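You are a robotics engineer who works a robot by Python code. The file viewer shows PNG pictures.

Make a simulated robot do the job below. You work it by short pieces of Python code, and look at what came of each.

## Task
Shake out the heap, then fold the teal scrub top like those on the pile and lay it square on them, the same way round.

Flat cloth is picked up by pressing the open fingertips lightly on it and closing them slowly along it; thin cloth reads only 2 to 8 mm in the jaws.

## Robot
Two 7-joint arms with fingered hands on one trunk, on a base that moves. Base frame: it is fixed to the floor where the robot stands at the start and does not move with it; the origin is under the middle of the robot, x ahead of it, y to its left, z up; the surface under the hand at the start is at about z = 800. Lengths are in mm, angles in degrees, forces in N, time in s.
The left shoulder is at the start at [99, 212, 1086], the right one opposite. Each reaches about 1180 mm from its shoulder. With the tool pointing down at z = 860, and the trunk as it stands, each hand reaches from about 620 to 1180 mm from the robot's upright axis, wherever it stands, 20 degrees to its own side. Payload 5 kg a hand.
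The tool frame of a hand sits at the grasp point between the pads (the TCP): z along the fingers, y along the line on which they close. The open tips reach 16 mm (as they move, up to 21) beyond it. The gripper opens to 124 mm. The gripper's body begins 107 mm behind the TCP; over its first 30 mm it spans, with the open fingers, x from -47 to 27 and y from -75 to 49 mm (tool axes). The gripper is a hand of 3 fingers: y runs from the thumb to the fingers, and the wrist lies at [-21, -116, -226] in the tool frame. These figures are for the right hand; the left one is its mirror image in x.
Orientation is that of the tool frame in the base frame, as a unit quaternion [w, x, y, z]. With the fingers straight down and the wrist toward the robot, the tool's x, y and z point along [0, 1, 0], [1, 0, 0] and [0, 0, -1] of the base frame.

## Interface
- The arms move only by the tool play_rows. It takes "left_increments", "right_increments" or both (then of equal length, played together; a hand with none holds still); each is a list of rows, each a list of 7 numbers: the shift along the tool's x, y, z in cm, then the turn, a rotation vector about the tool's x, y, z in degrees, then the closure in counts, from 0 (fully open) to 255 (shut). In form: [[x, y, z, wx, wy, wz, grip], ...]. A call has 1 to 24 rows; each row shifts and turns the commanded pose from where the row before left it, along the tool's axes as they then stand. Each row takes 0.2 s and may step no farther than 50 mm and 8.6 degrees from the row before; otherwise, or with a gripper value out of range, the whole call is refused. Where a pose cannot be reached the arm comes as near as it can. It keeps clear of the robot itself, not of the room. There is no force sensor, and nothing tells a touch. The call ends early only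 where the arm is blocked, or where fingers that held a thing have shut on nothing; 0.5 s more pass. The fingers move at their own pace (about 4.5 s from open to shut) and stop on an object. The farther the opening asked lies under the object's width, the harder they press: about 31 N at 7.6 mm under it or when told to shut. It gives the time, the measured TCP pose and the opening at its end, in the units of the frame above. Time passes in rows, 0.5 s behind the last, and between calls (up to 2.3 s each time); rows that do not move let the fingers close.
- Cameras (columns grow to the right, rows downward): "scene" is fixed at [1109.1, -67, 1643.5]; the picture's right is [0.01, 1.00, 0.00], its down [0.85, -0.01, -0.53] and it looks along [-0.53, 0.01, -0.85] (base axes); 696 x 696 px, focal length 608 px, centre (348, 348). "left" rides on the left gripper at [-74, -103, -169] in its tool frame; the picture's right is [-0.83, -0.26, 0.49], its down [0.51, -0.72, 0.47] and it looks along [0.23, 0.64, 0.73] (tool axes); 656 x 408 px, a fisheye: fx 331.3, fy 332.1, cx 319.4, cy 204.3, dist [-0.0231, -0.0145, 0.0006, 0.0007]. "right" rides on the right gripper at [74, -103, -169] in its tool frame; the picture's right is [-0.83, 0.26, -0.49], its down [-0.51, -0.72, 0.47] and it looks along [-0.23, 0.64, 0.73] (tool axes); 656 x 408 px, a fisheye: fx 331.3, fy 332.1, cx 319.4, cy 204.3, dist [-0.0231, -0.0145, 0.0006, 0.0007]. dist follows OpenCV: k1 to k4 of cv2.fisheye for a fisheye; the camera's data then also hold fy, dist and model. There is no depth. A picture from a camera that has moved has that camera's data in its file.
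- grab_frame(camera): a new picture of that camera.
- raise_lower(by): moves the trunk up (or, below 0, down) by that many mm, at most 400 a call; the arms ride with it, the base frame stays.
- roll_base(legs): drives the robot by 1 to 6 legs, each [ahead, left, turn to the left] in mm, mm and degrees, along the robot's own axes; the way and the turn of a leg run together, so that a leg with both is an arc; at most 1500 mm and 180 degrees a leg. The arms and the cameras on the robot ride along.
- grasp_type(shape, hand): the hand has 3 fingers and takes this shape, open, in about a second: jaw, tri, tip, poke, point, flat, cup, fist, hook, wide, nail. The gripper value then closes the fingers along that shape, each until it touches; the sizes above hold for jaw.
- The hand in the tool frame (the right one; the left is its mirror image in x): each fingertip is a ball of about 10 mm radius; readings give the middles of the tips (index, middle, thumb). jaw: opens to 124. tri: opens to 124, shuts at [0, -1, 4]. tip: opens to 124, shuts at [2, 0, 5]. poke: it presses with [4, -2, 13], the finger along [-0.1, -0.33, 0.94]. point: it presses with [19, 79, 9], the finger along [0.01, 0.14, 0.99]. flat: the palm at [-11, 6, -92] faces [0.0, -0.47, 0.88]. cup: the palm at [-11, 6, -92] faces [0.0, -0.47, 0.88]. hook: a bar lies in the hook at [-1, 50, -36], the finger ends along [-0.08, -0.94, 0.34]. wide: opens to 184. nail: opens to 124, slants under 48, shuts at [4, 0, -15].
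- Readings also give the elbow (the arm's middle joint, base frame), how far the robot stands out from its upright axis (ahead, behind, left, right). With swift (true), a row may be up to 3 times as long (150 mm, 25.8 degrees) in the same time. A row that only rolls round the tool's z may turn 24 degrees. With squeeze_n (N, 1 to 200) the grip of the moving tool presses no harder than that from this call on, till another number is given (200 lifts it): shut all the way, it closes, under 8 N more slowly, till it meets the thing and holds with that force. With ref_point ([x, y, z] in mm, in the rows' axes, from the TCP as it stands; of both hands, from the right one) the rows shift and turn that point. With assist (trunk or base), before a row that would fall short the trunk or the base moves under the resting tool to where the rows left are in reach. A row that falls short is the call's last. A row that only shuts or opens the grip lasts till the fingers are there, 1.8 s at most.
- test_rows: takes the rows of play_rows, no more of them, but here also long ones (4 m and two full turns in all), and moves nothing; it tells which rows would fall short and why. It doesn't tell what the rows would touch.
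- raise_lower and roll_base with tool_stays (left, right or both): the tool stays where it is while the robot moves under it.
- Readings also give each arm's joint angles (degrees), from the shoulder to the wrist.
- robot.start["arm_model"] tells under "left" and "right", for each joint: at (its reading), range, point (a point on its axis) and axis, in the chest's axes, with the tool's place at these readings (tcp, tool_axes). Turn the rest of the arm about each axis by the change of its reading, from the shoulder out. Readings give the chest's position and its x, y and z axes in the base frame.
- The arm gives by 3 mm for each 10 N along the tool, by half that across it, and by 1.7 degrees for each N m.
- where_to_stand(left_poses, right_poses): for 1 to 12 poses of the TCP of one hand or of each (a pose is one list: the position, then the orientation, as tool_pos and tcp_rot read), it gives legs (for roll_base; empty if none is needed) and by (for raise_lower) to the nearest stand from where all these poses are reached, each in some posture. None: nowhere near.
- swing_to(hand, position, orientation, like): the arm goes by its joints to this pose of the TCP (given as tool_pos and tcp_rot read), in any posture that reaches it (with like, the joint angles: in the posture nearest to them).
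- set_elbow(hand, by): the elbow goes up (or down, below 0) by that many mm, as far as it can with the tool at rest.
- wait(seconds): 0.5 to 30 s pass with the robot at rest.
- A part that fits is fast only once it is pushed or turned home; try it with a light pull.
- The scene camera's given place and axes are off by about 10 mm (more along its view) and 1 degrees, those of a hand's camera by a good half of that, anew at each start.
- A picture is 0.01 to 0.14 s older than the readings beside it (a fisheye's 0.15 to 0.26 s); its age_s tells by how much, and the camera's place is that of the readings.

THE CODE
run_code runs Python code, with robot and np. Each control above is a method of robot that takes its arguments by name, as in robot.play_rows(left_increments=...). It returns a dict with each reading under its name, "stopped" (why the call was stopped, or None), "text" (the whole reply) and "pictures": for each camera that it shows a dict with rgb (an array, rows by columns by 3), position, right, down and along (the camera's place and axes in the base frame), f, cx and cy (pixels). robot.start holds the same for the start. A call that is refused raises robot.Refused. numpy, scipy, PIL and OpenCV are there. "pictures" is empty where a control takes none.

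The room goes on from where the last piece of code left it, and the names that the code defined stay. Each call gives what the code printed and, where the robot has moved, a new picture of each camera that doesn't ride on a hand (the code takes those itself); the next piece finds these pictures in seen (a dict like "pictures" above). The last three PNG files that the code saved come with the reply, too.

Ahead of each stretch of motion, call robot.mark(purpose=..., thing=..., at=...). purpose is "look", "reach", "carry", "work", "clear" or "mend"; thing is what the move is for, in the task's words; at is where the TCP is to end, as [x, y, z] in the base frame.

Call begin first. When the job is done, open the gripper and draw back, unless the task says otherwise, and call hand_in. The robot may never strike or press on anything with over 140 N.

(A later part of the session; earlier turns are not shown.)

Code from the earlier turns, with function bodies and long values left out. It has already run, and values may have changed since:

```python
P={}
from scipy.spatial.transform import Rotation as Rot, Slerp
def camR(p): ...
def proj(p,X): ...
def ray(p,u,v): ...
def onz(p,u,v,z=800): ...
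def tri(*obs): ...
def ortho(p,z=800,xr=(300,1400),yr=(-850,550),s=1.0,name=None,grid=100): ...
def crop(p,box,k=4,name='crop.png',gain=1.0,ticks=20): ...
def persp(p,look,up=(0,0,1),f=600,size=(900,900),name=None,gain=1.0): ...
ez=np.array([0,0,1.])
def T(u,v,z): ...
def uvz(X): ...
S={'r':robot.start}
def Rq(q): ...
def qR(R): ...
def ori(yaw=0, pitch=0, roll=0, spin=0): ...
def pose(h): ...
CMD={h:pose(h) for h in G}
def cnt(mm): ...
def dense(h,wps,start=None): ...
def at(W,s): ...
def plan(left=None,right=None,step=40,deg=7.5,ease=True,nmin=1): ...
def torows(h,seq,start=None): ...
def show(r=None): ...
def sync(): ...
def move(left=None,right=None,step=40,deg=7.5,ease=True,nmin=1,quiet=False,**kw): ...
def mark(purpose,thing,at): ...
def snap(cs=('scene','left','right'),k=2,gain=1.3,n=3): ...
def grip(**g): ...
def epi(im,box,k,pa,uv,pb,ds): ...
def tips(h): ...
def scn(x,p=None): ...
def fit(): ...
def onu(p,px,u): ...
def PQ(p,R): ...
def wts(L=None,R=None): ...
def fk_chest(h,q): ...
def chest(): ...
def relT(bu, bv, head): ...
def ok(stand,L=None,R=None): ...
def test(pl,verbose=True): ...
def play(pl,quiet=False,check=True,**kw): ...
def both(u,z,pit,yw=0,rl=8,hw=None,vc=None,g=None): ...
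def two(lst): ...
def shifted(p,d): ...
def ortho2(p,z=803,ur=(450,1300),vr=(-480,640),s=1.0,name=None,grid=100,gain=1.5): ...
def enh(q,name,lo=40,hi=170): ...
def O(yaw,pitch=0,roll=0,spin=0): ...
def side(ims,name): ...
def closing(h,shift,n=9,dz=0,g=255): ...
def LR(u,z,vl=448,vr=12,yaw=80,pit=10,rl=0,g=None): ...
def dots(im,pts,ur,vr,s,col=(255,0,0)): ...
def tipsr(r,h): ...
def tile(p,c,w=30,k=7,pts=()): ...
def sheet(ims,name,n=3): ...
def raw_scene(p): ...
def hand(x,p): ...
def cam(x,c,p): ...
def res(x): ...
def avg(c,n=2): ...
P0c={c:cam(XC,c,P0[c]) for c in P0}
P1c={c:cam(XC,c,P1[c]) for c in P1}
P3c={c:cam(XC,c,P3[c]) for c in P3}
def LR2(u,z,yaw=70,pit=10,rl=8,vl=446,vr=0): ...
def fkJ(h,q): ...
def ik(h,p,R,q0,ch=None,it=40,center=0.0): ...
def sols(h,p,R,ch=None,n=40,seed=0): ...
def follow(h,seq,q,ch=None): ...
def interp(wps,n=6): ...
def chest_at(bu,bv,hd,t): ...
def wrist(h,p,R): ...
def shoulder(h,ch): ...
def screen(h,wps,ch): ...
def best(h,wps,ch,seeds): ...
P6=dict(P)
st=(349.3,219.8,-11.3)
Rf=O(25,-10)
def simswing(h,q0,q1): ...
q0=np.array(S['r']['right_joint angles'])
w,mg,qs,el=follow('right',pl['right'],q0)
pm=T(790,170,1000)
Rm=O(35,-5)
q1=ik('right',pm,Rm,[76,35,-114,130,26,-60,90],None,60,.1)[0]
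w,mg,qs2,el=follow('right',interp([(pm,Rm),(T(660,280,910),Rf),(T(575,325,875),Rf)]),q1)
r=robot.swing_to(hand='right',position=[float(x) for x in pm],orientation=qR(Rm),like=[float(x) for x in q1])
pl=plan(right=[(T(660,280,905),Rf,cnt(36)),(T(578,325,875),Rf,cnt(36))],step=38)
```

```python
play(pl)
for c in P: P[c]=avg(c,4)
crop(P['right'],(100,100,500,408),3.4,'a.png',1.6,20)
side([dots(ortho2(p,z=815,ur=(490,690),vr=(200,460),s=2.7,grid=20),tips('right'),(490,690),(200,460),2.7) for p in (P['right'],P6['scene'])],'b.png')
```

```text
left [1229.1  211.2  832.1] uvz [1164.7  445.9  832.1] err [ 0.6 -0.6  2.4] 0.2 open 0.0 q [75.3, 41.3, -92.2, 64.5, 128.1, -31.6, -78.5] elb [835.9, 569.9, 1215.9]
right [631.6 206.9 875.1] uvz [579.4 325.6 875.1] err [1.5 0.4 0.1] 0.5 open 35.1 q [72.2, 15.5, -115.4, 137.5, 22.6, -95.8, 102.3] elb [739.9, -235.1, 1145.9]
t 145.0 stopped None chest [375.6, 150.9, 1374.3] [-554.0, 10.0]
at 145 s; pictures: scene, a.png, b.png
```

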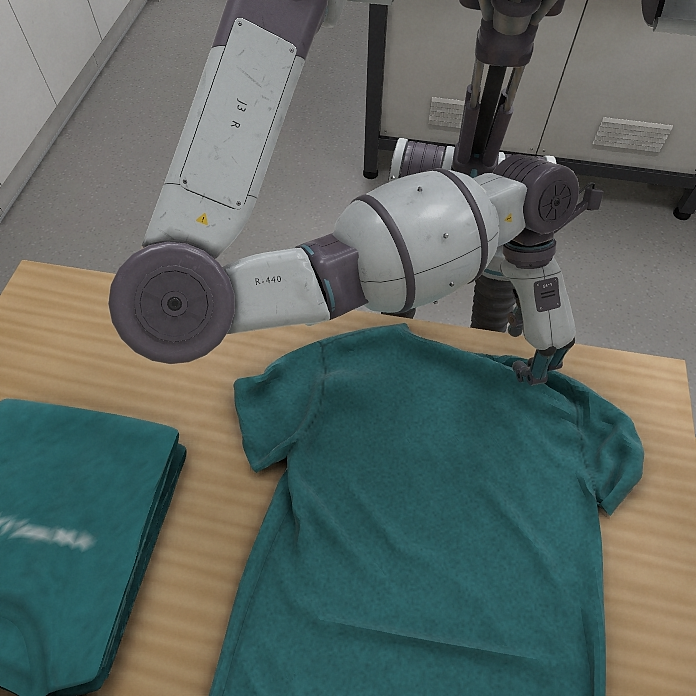

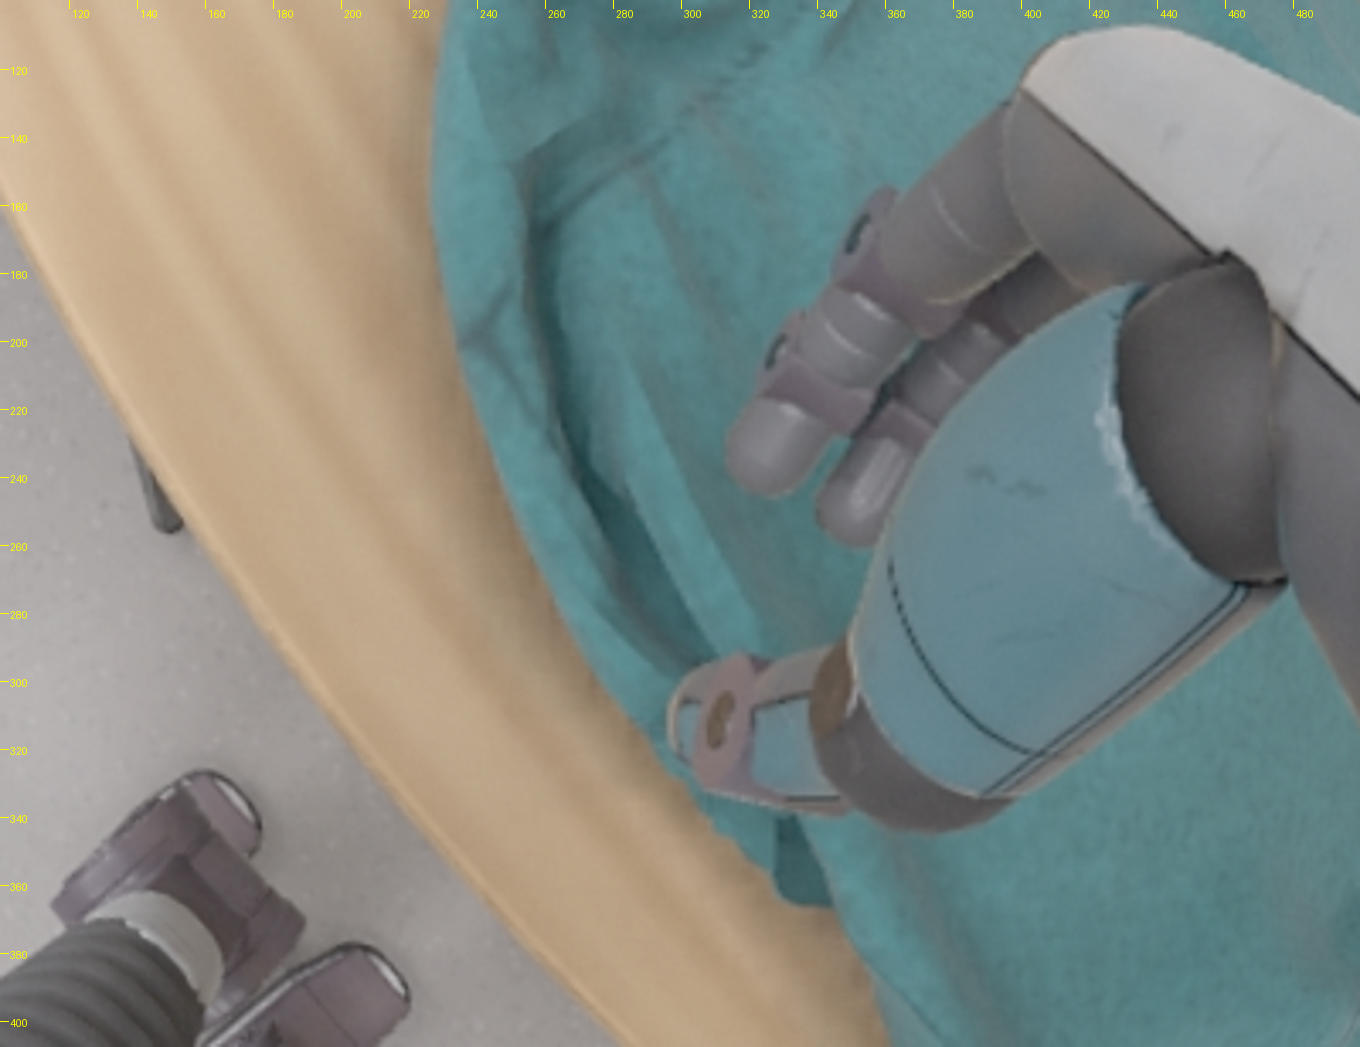

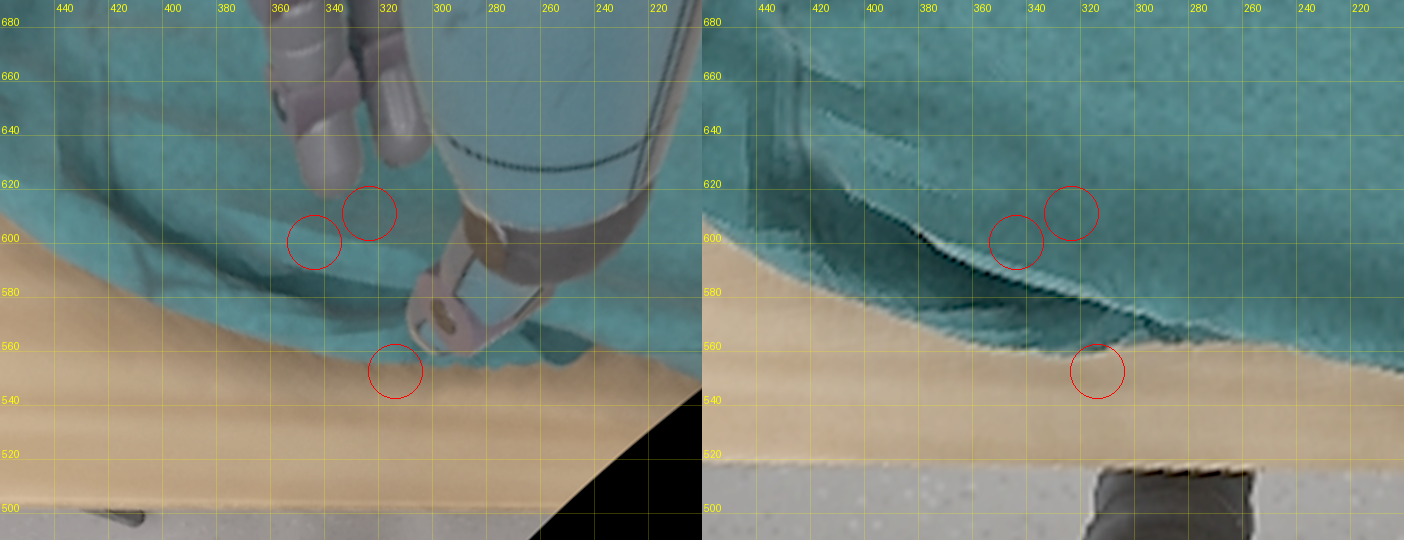

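```python
Rf=O(12,-13)
full=plan(right=[(T(556,333,850),Rf,cnt(30)),(T(555,333,823),Rf),(T(555,333,820),Rf),(T(545,333,840),Rf),(T(522,331,835),Rf),(T(522,331,824),Rf),(T(520,333,865),Rf)],step=15); print(test(full))
mark('reach','teal scrub top, left shoulder',T(555,333,823))
move(right=[(T(556,333,850),Rf,cnt(30)),(T(555,333,823),Rf)],step=[25,14])
p,R=CMD['right']
mark('work','teal scrub top, smooth the left shoulder',T(522,331,826))
play({'right':[(p-ez*min(3,i*.6),R,255) for i in range(7)]})
move(right=[(T(546,333,838),Rf),(T(524,331,836),Rf),(T(521,331,825),Rf)],step=14)
for c in P: P[c]=avg(c,3)
crop(P['right'],(100,100,500,408),3.4,'a.png',1.6,20)
ortho2(P['scene'],z=808,ur=(450,850),vr=(-120,560),s=2,name='c.png',grid=50)
```

```text
every row is in reach
True
left [1228.6  211.4  830.8] uvz [1164.1  446.   830.8] err [ 0.1 -0.4  1.1] 0.2 open 0.0 q [75.3, 41.3, -92.2, 64.5, 128.1, -31.6, -78.5] elb [835.9, 569.9, 1215.9]
right [610.6 219.2 823.9] uvz [556.4 333.6 823.9] err [1.5 0.3 0.9] 0.2 open 29.6 q [64.0, 13.8, -115.3, 131.8, 20.8, -100.5, 111.4] elb [709.0, -214.9, 1087.9]
t 146.6 stopped None chest [375.8, 151.0, 1374.2] [-554.0, 10.0]
left [1228.9  211.3  831.3] uvz [1164.5  446.   831.3] err [ 0.4 -0.5  1.6] 0.2 open 0.0 q [75.3, 41.3, -92.2, 64.5, 128.1, -31.6, -78.5] elb [835.9, 569.9, 1215.9]
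right [610.3 218.6 819.7] uvz [556.2 333.  819.7] err [ 1.2 -0.3 -0.3] 0.2 open 0.0 q [63.9, 13.9, -115.5, 131.5, 20.6, -100.1, 111.2] elb [708.2, -216.1, 1087.0]
t 150.0 stopped None chest [375.9, 151.0, 1374.1] [-554.0, 10.0]
left [1229.3  211.5  831.8] uvz [1164.8  446.2  831.8] err [ 0.8 -0.3  2.1] 0.2 open 0.0 q [75.4, 41.4, -92.3, 64.6, 128.0, -31.5, -78.4] elb [835.9, 569.9, 1215.9]
right [576.7 223.5 824.3] uvz [522.3 331.3 824.3] err [ 1.3 -0.  -0.7] 0.2 open 0.0 q [62.2, 11.9, -117.5, 133.5, 19.1, -103.9, 114.1] elb [703.8, -199.0, 1073.1]
t 151.6 stopped None chest [376.3, 150.8, 1373.9] [-554.0, 10.0]
at 153 s; pictures: scene, a.png, c.png
```

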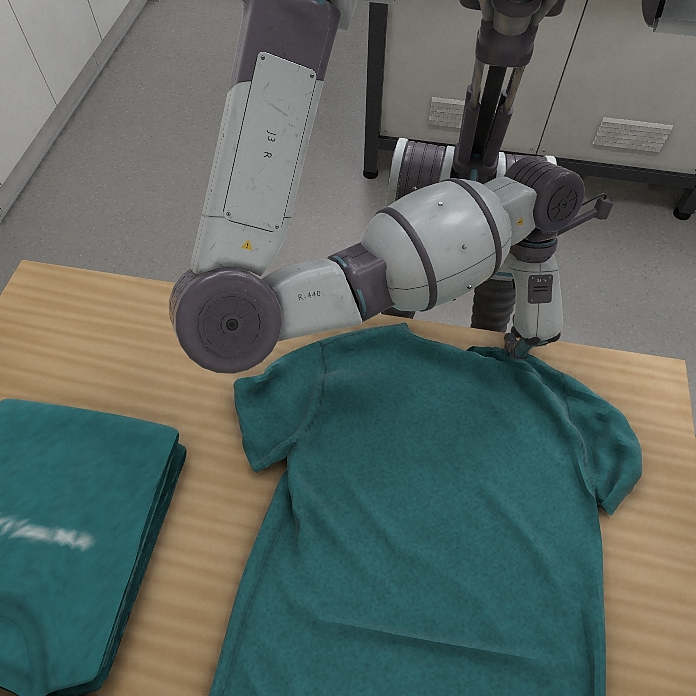

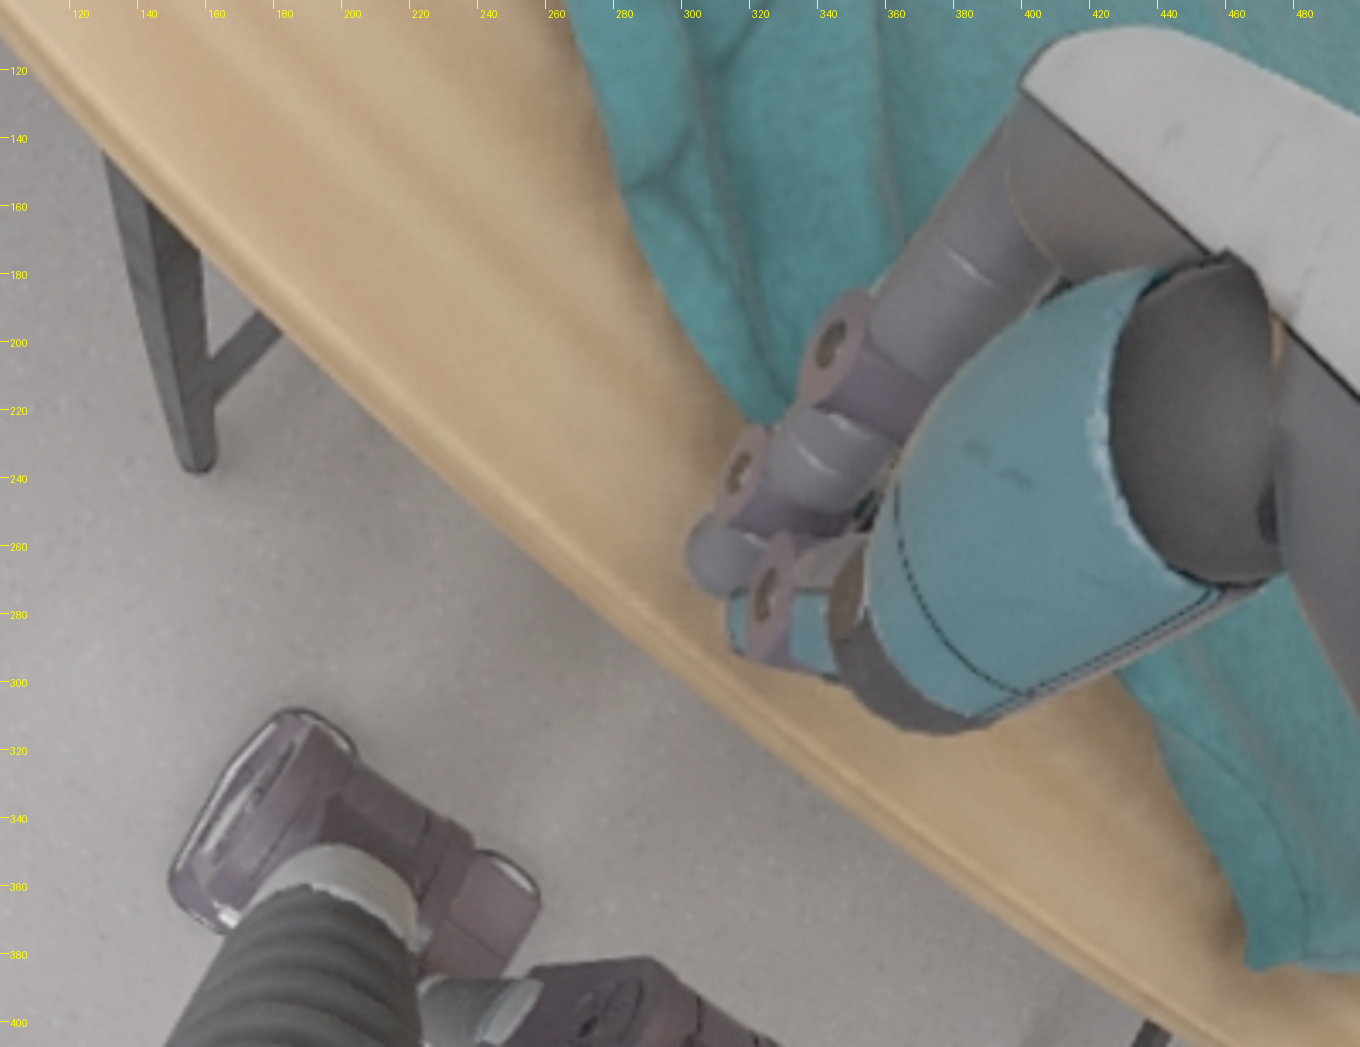

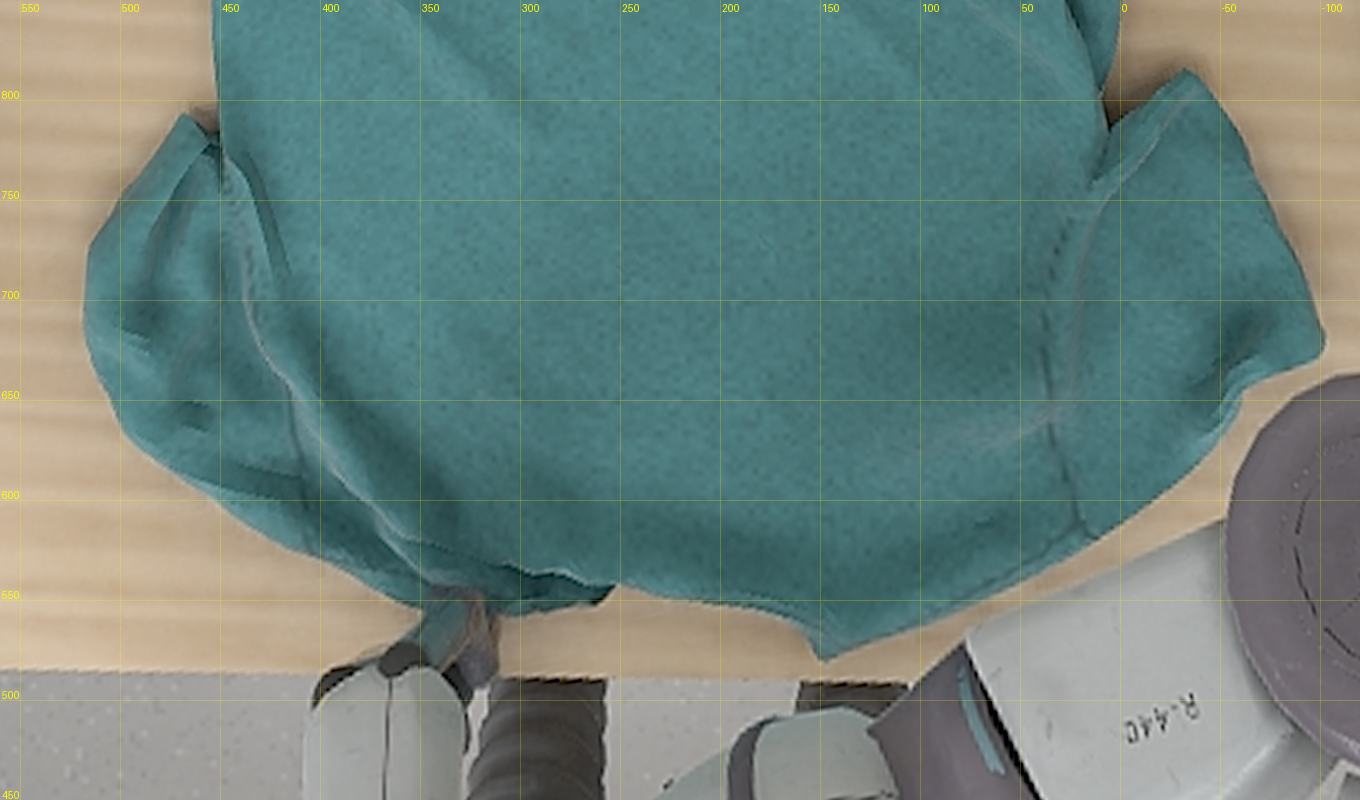

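```python
pl=plan(right=[(T(530,315,850),O(14,-13),cnt(36)),(T(550,285,865),O(18,-13),cnt(36))],step=20,nmin=7)
mark('mend','teal scrub top, left shoulder',T(550,285,865))
play(pl)
for c in P: P[c]=avg(c,4)
crop(P['right'],(180,120,500,408),4,'a.png',1.6,20)
side([dots(ortho2(p,z=812,ur=(490,690),vr=(160,420),s=2.7,grid=20),tips('right'),(490,690),(160,420),2.7) for p in (P['right'],P['scene'])],'b.png')
```

```text
left [1229.   211.7  831.4] uvz [1164.5  446.4  831.4] err [ 0.5 -0.1  1.7] 0.2 open 0.0 q [75.4, 41.4, -92.3, 64.6, 128.0, -31.5, -78.4] elb [835.9, 569.9, 1215.9]
right [596.2 173.3 864.3] uvz [551.2 285.8 864.3] err [ 1.3  0.6 -0.7] 0.5 open 33.1 q [68.8, 19.1, -116.9, 140.7, 21.2, -99.8, 108.2] elb [713.0, -261.2, 1123.1]
t 154.8 stopped None chest [376.2, 151.1, 1373.9] [-554.0, 10.0]
at 155 s; pictures: scene, a.png, b.png
```

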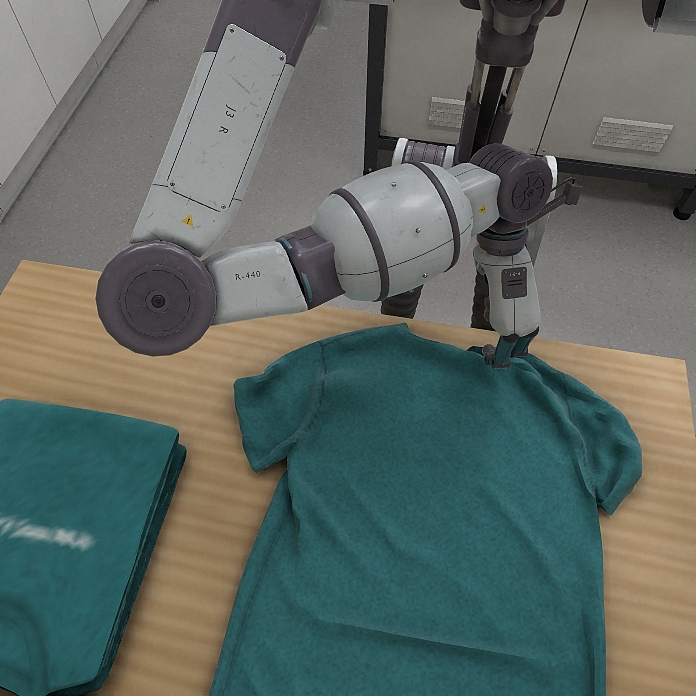

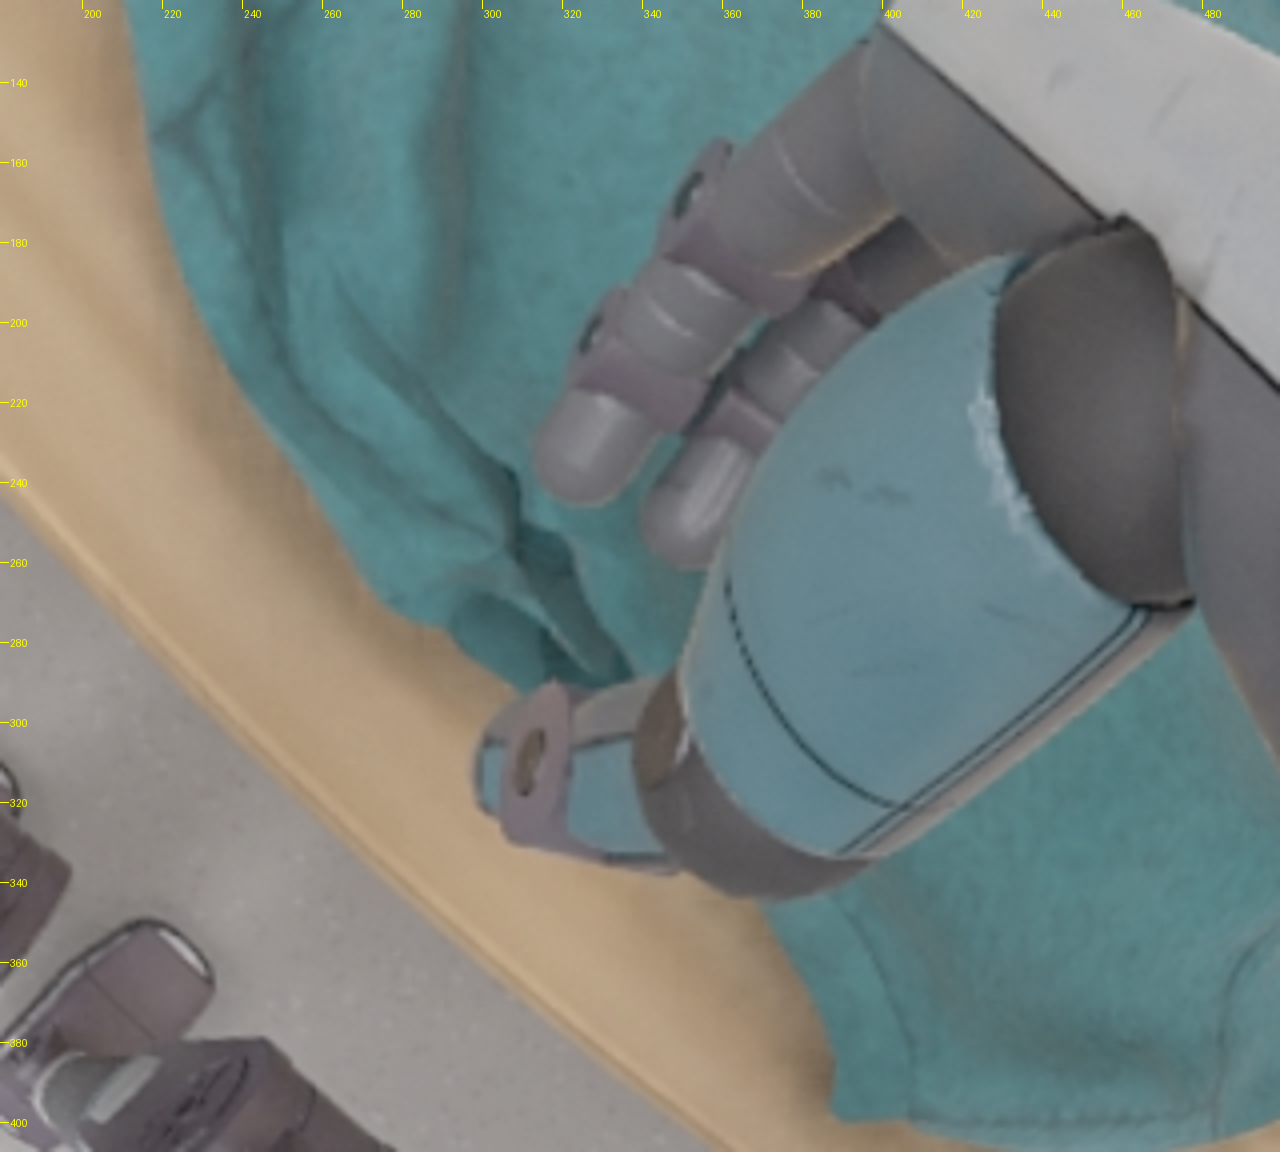

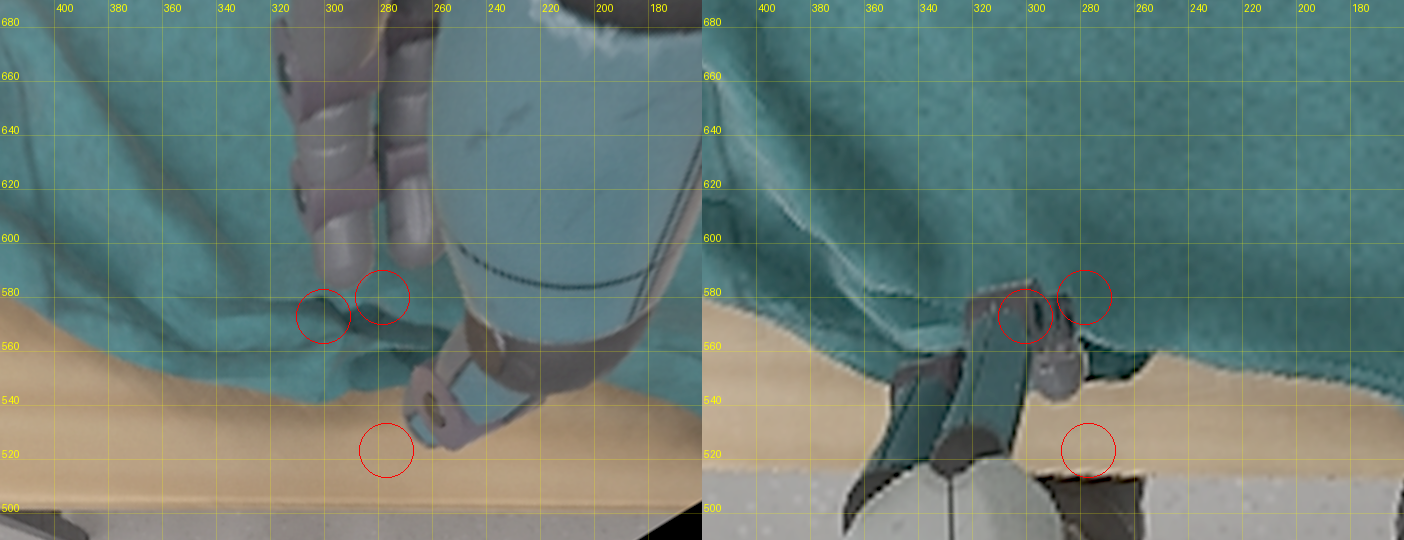

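```python
Rf=O(10,-14)
pre=plan(right=[(T(540,299,845),Rf,cnt(36)),(T(539,299,824),Rf,cnt(36))],step=14)
stroke=[(T(539-3.6*(i+1),299,824-0.62*(i+1)),Rf,cnt(max(36-4.5*(i+1),4))) for i in range(7)]
up=[(T(516,300,835),Rf,cnt(4)),(T(530,305,860),O(16,-13),cnt(4))]
print(test({'right':pre['right']+stroke+up}))
mark('mend','teal scrub top, stroke the collar point out',T(514,299,820))
play(pre)
play({'right':stroke+up})
for c in P: P[c]=avg(c,4)
crop(P['right'],(180,120,500,408),4,'a.png',1.6,20)
side([dots(ortho2(p,z=812,ur=(490,690),vr=(160,420),s=2.7,grid=20),tips('right'),(490,690),(160,420),2.7) for p in (P['right'],P['scene'])],'b.png')
```

```text
every row is in reach
True
left [1229.1  211.7  831.5] uvz [1164.6  446.4  831.5] err [ 0.6 -0.1  1.8] 0.2 open 0.0 q [75.4, 41.4, -92.3, 64.6, 128.0, -31.5, -78.4] elb [835.9, 569.9, 1215.9]
right [588.  188.8 824.9] uvz [540.1 299.4 824.9] err [1.2 0.2 0.9] 0.3 open 33.4 q [63.8, 17.0, -117.4, 135.5, 19.4, -101.6, 114.2] elb [696.9, -239.9, 1087.9]
t 156.3 stopped None chest [376.2, 151.1, 1373.8] [-554.0, 10.0]
left [1228.6  211.6  830.4] uvz [1164.1  446.2  830.4] err [ 0.1 -0.2  0.7] 0.1 open 0.0 q [75.4, 41.4, -92.3, 64.6, 128.0, -31.5, -78.4] elb [836.1, 569.8, 1215.0]
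right [579.9 196.3 858.7] uvz [530.7 305.2 858.7] err [ 0.8  0.1 -1.3] 0.4 open 4.9 q [66.1, 15.0, -116.8, 139.2, 21.2, -103.5, 111.2] elb [715.1, -227.0, 1101.1]
t 158.6 stopped None chest [376.6, 150.9, 1373.7] [-554.0, 10.0]
at 159 s; pictures: scene, a.png, b.png
```

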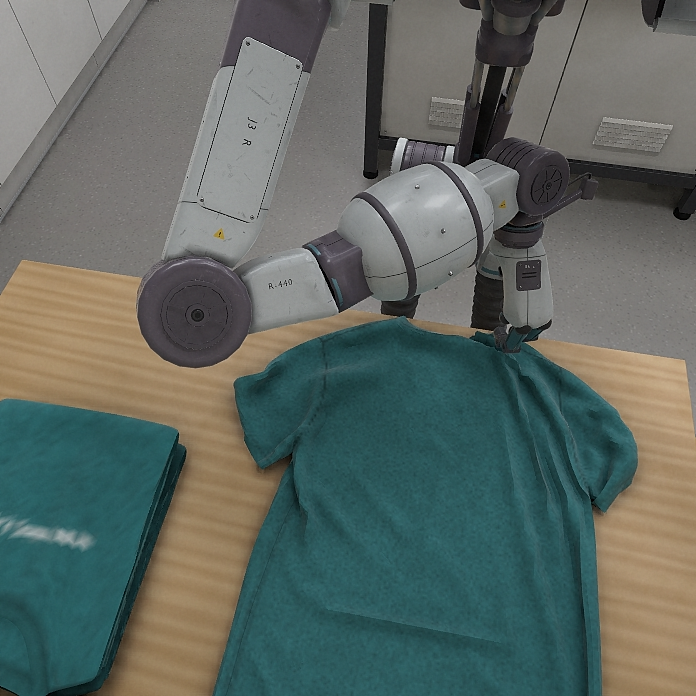

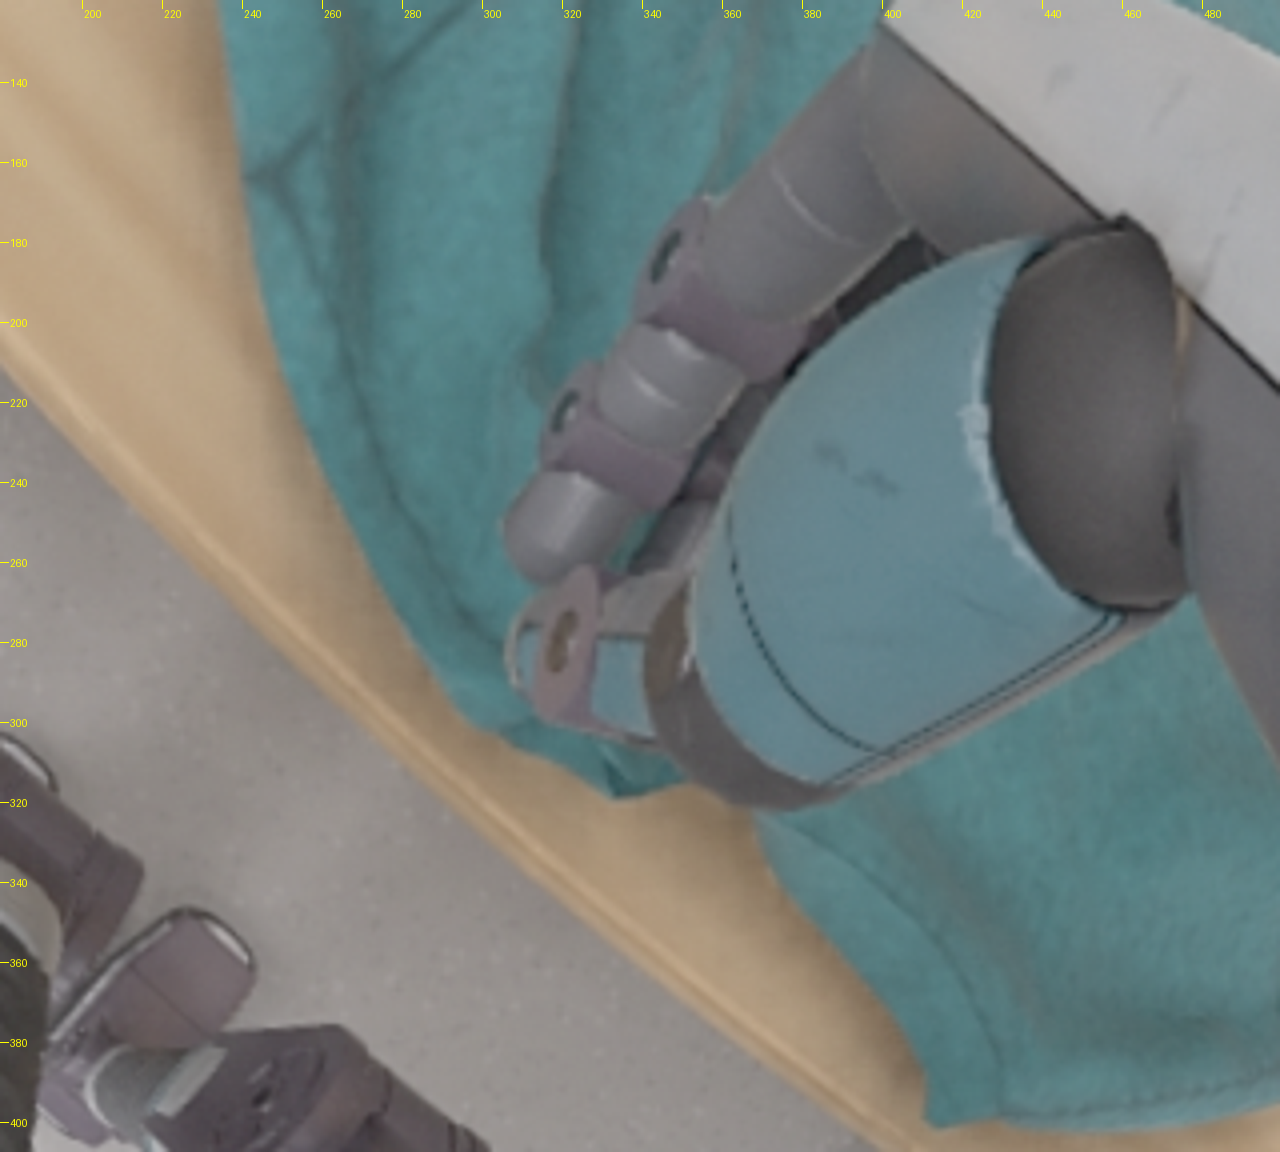

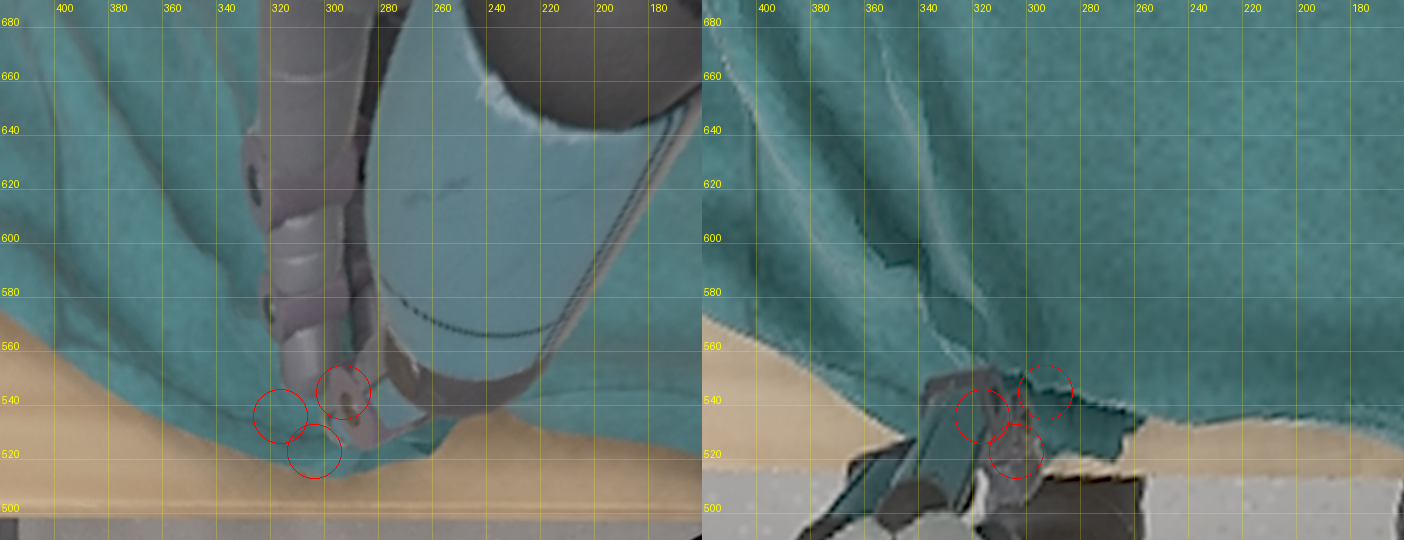

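```python
ims=[ortho2(p,z=856,ur=(750,1160),vr=(-460,-110),s=1.35,grid=20) for p in (P0c['scene'],P0c['right'],P3c['right'])]
side(ims,'a.png')
ims=[ortho2(p,z=856,ur=(750,1160),vr=(-460,-110),s=1.35,grid=20) for p in (P0c['left'],P1c['right'],P3c['left'])]
side(ims,'b.png')
ortho2(P['scene'],z=808,ur=(450,1120),vr=(-200,620),s=1.6,name='c.png',grid=50)
```

```text
at 159 s; pictures: a.png, b.png, c.png
```

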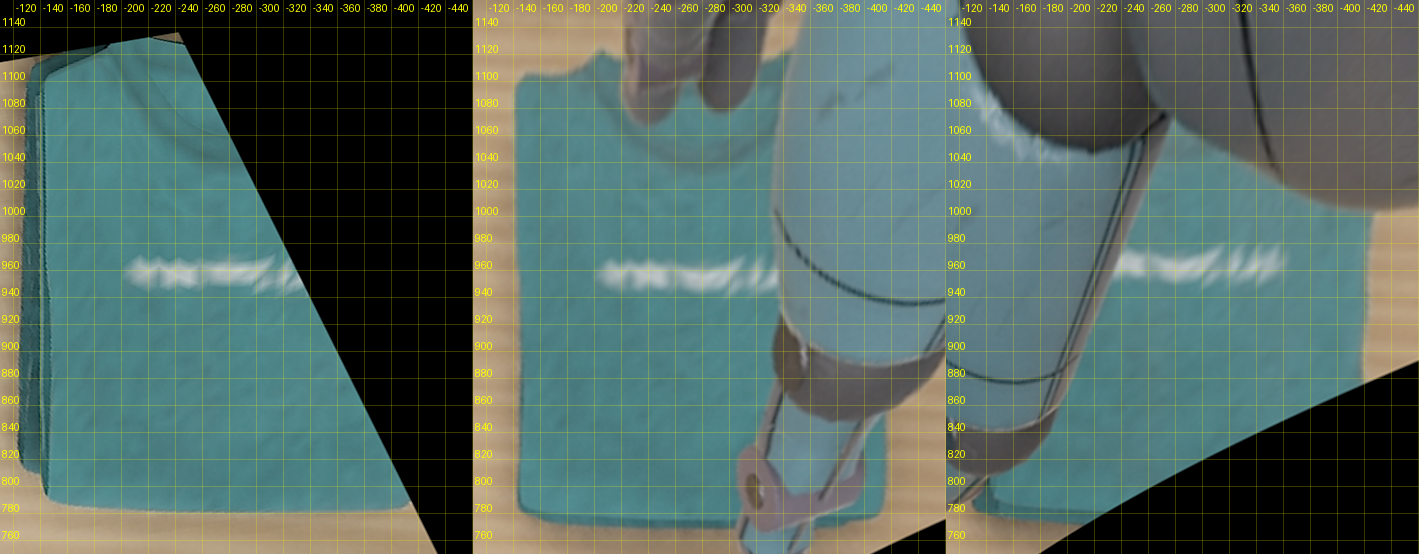

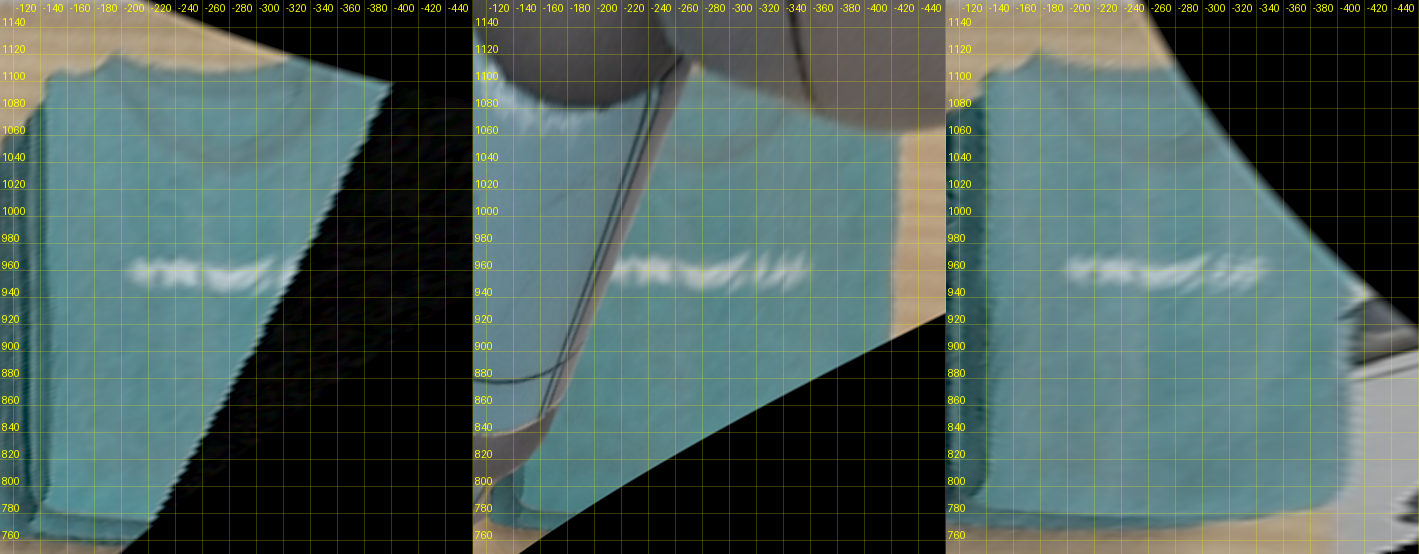

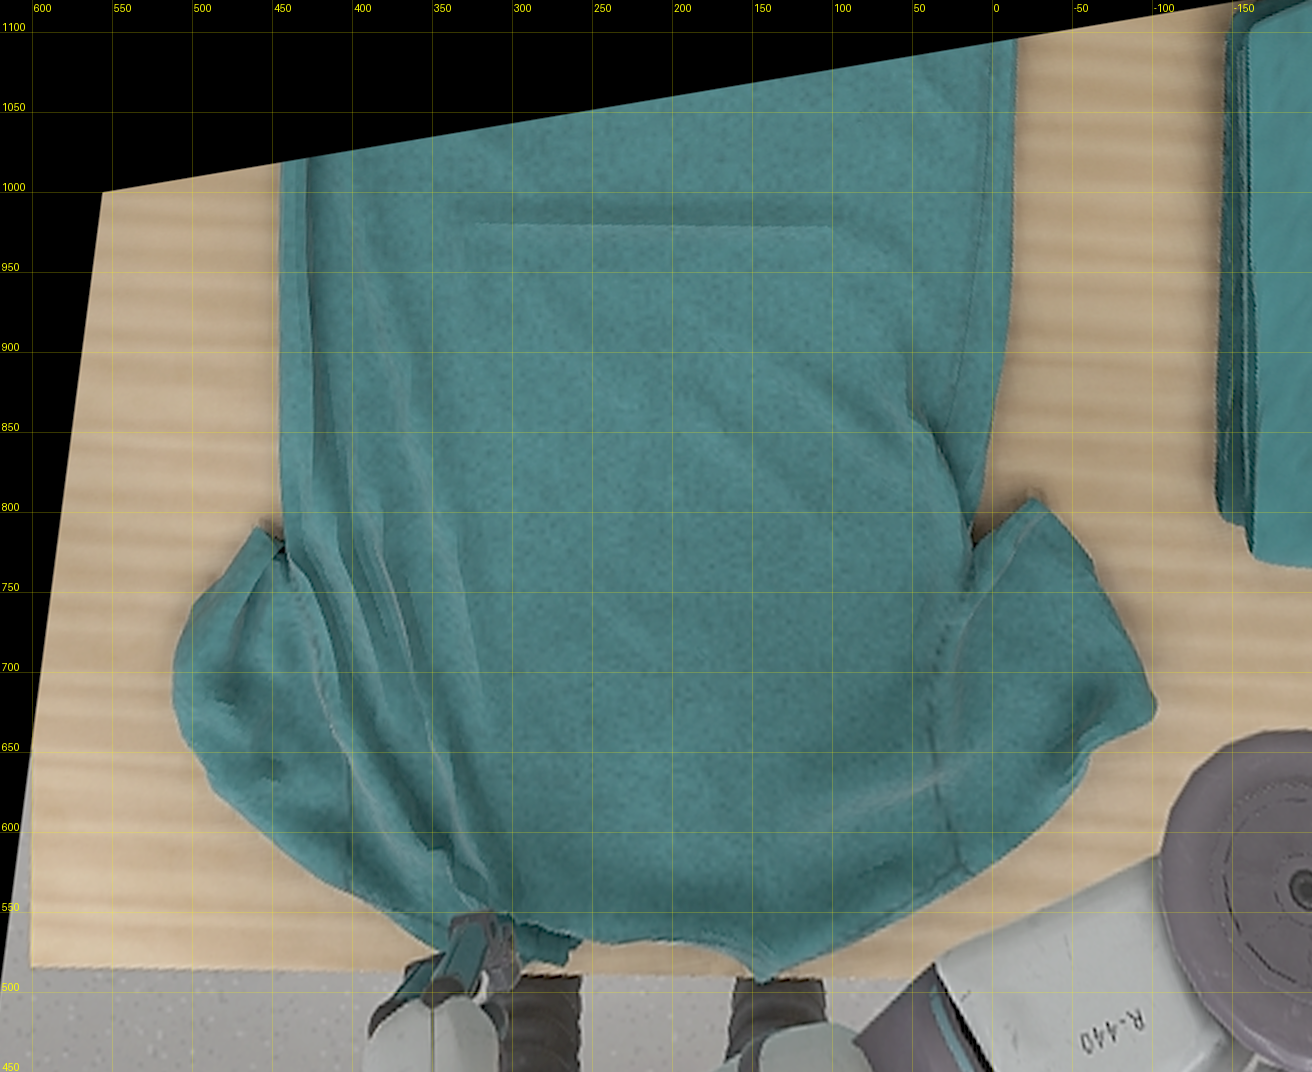

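```python
def arc(u0,u1,v0,vf,v1,z0,z1,h,n):
    o=[]
    for i in range(1,n+1):
        a=np.pi*(0.5-0.5*np.cos(np.pi*i/n))*0.35+np.pi*i/n*0.65; s=a/np.pi; c=np.cos(a)
        v=vf+(v0-vf)*c if c>0 else vf+(vf-v1)*c
        o.append((T(u0+(u1-u0)*s,v,z0+(z1-z0)*s+h*np.sin(a)),s))
    return o
def sl(Ra,Rb,s): return Ra*Rot.from_rotvec((Ra.inv()*Rb).as_rotvec()*s)
RS=O(90,0)
p1=plan(right=[(T(600,400,885),O(50,-8),cnt(48)),(T(678,503,872),RS,cnt(48))],step=35)
p2=[(T(678,503,818),RS,255),(T(672,520,830),RS,255)]
n=14
fr=[(p,sl(RS,O(90,25),s),255) for p,s in arc(672,672,520,352,198,830,838,110,n)]
RLh=CMD['left'][1]
fl=[(p,sl(RLh,O(-66,-15,10),s),255) for p,s in arc(1162,1160,446,352,275,830,834,55,n)]
seqR=p1['right'][1::2]+[p1['right'][-1]]+p2+fr; seqL=[(CMD['left'][0],RLh,255)]*(len(seqR)-n)+fl
print(len(seqR)); test({'right':seqR,'left':seqL})
```

```text
23
every row is in reach
at 159 s; pictures: scene
```

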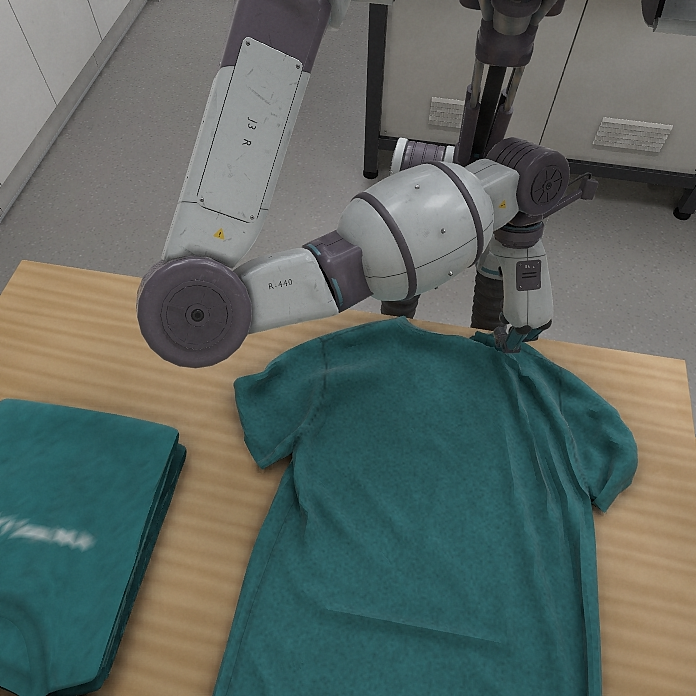

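```python
mark('reach','teal scrub top, left sleeve',T(678,503,818))
play(p1)
for c in P: P[c]=avg(c,3)
crop(P['right'],(100,60,500,408),3,'a.png',1.6,20)
side([dots(ortho2(p,z=815,ur=(500,820),vr=(280,560),s=2.4,grid=20),tips('right'),(500,820),(280,560),2.4) for p in (P['right'],P['scene'])],'b.png')
```

```text
left [1229.   211.7  831.6] uvz [1164.5  446.4  831.6] err [ 0.5 -0.1  1.9] 0.2 open 0.0 q [75.6, 41.5, -92.3, 64.8, 127.9, -31.5, -78.3] elb [837.2, 571.1, 1215.7]
right [764.2 361.5 870. ] uvz [679.4 503.  870. ] err [ 1.4 -0.2 -2. ] 0.3 open 48.1 q [90.7, 4.0, -118.7, 111.3, 45.2, -34.7, 40.3] elb [817.0, -154.1, 1282.1]
t 161.7 stopped None chest [376.7, 150.9, 1373.6] [-554.0, 10.0]
at 162 s; pictures: scene, a.png, b.png
```

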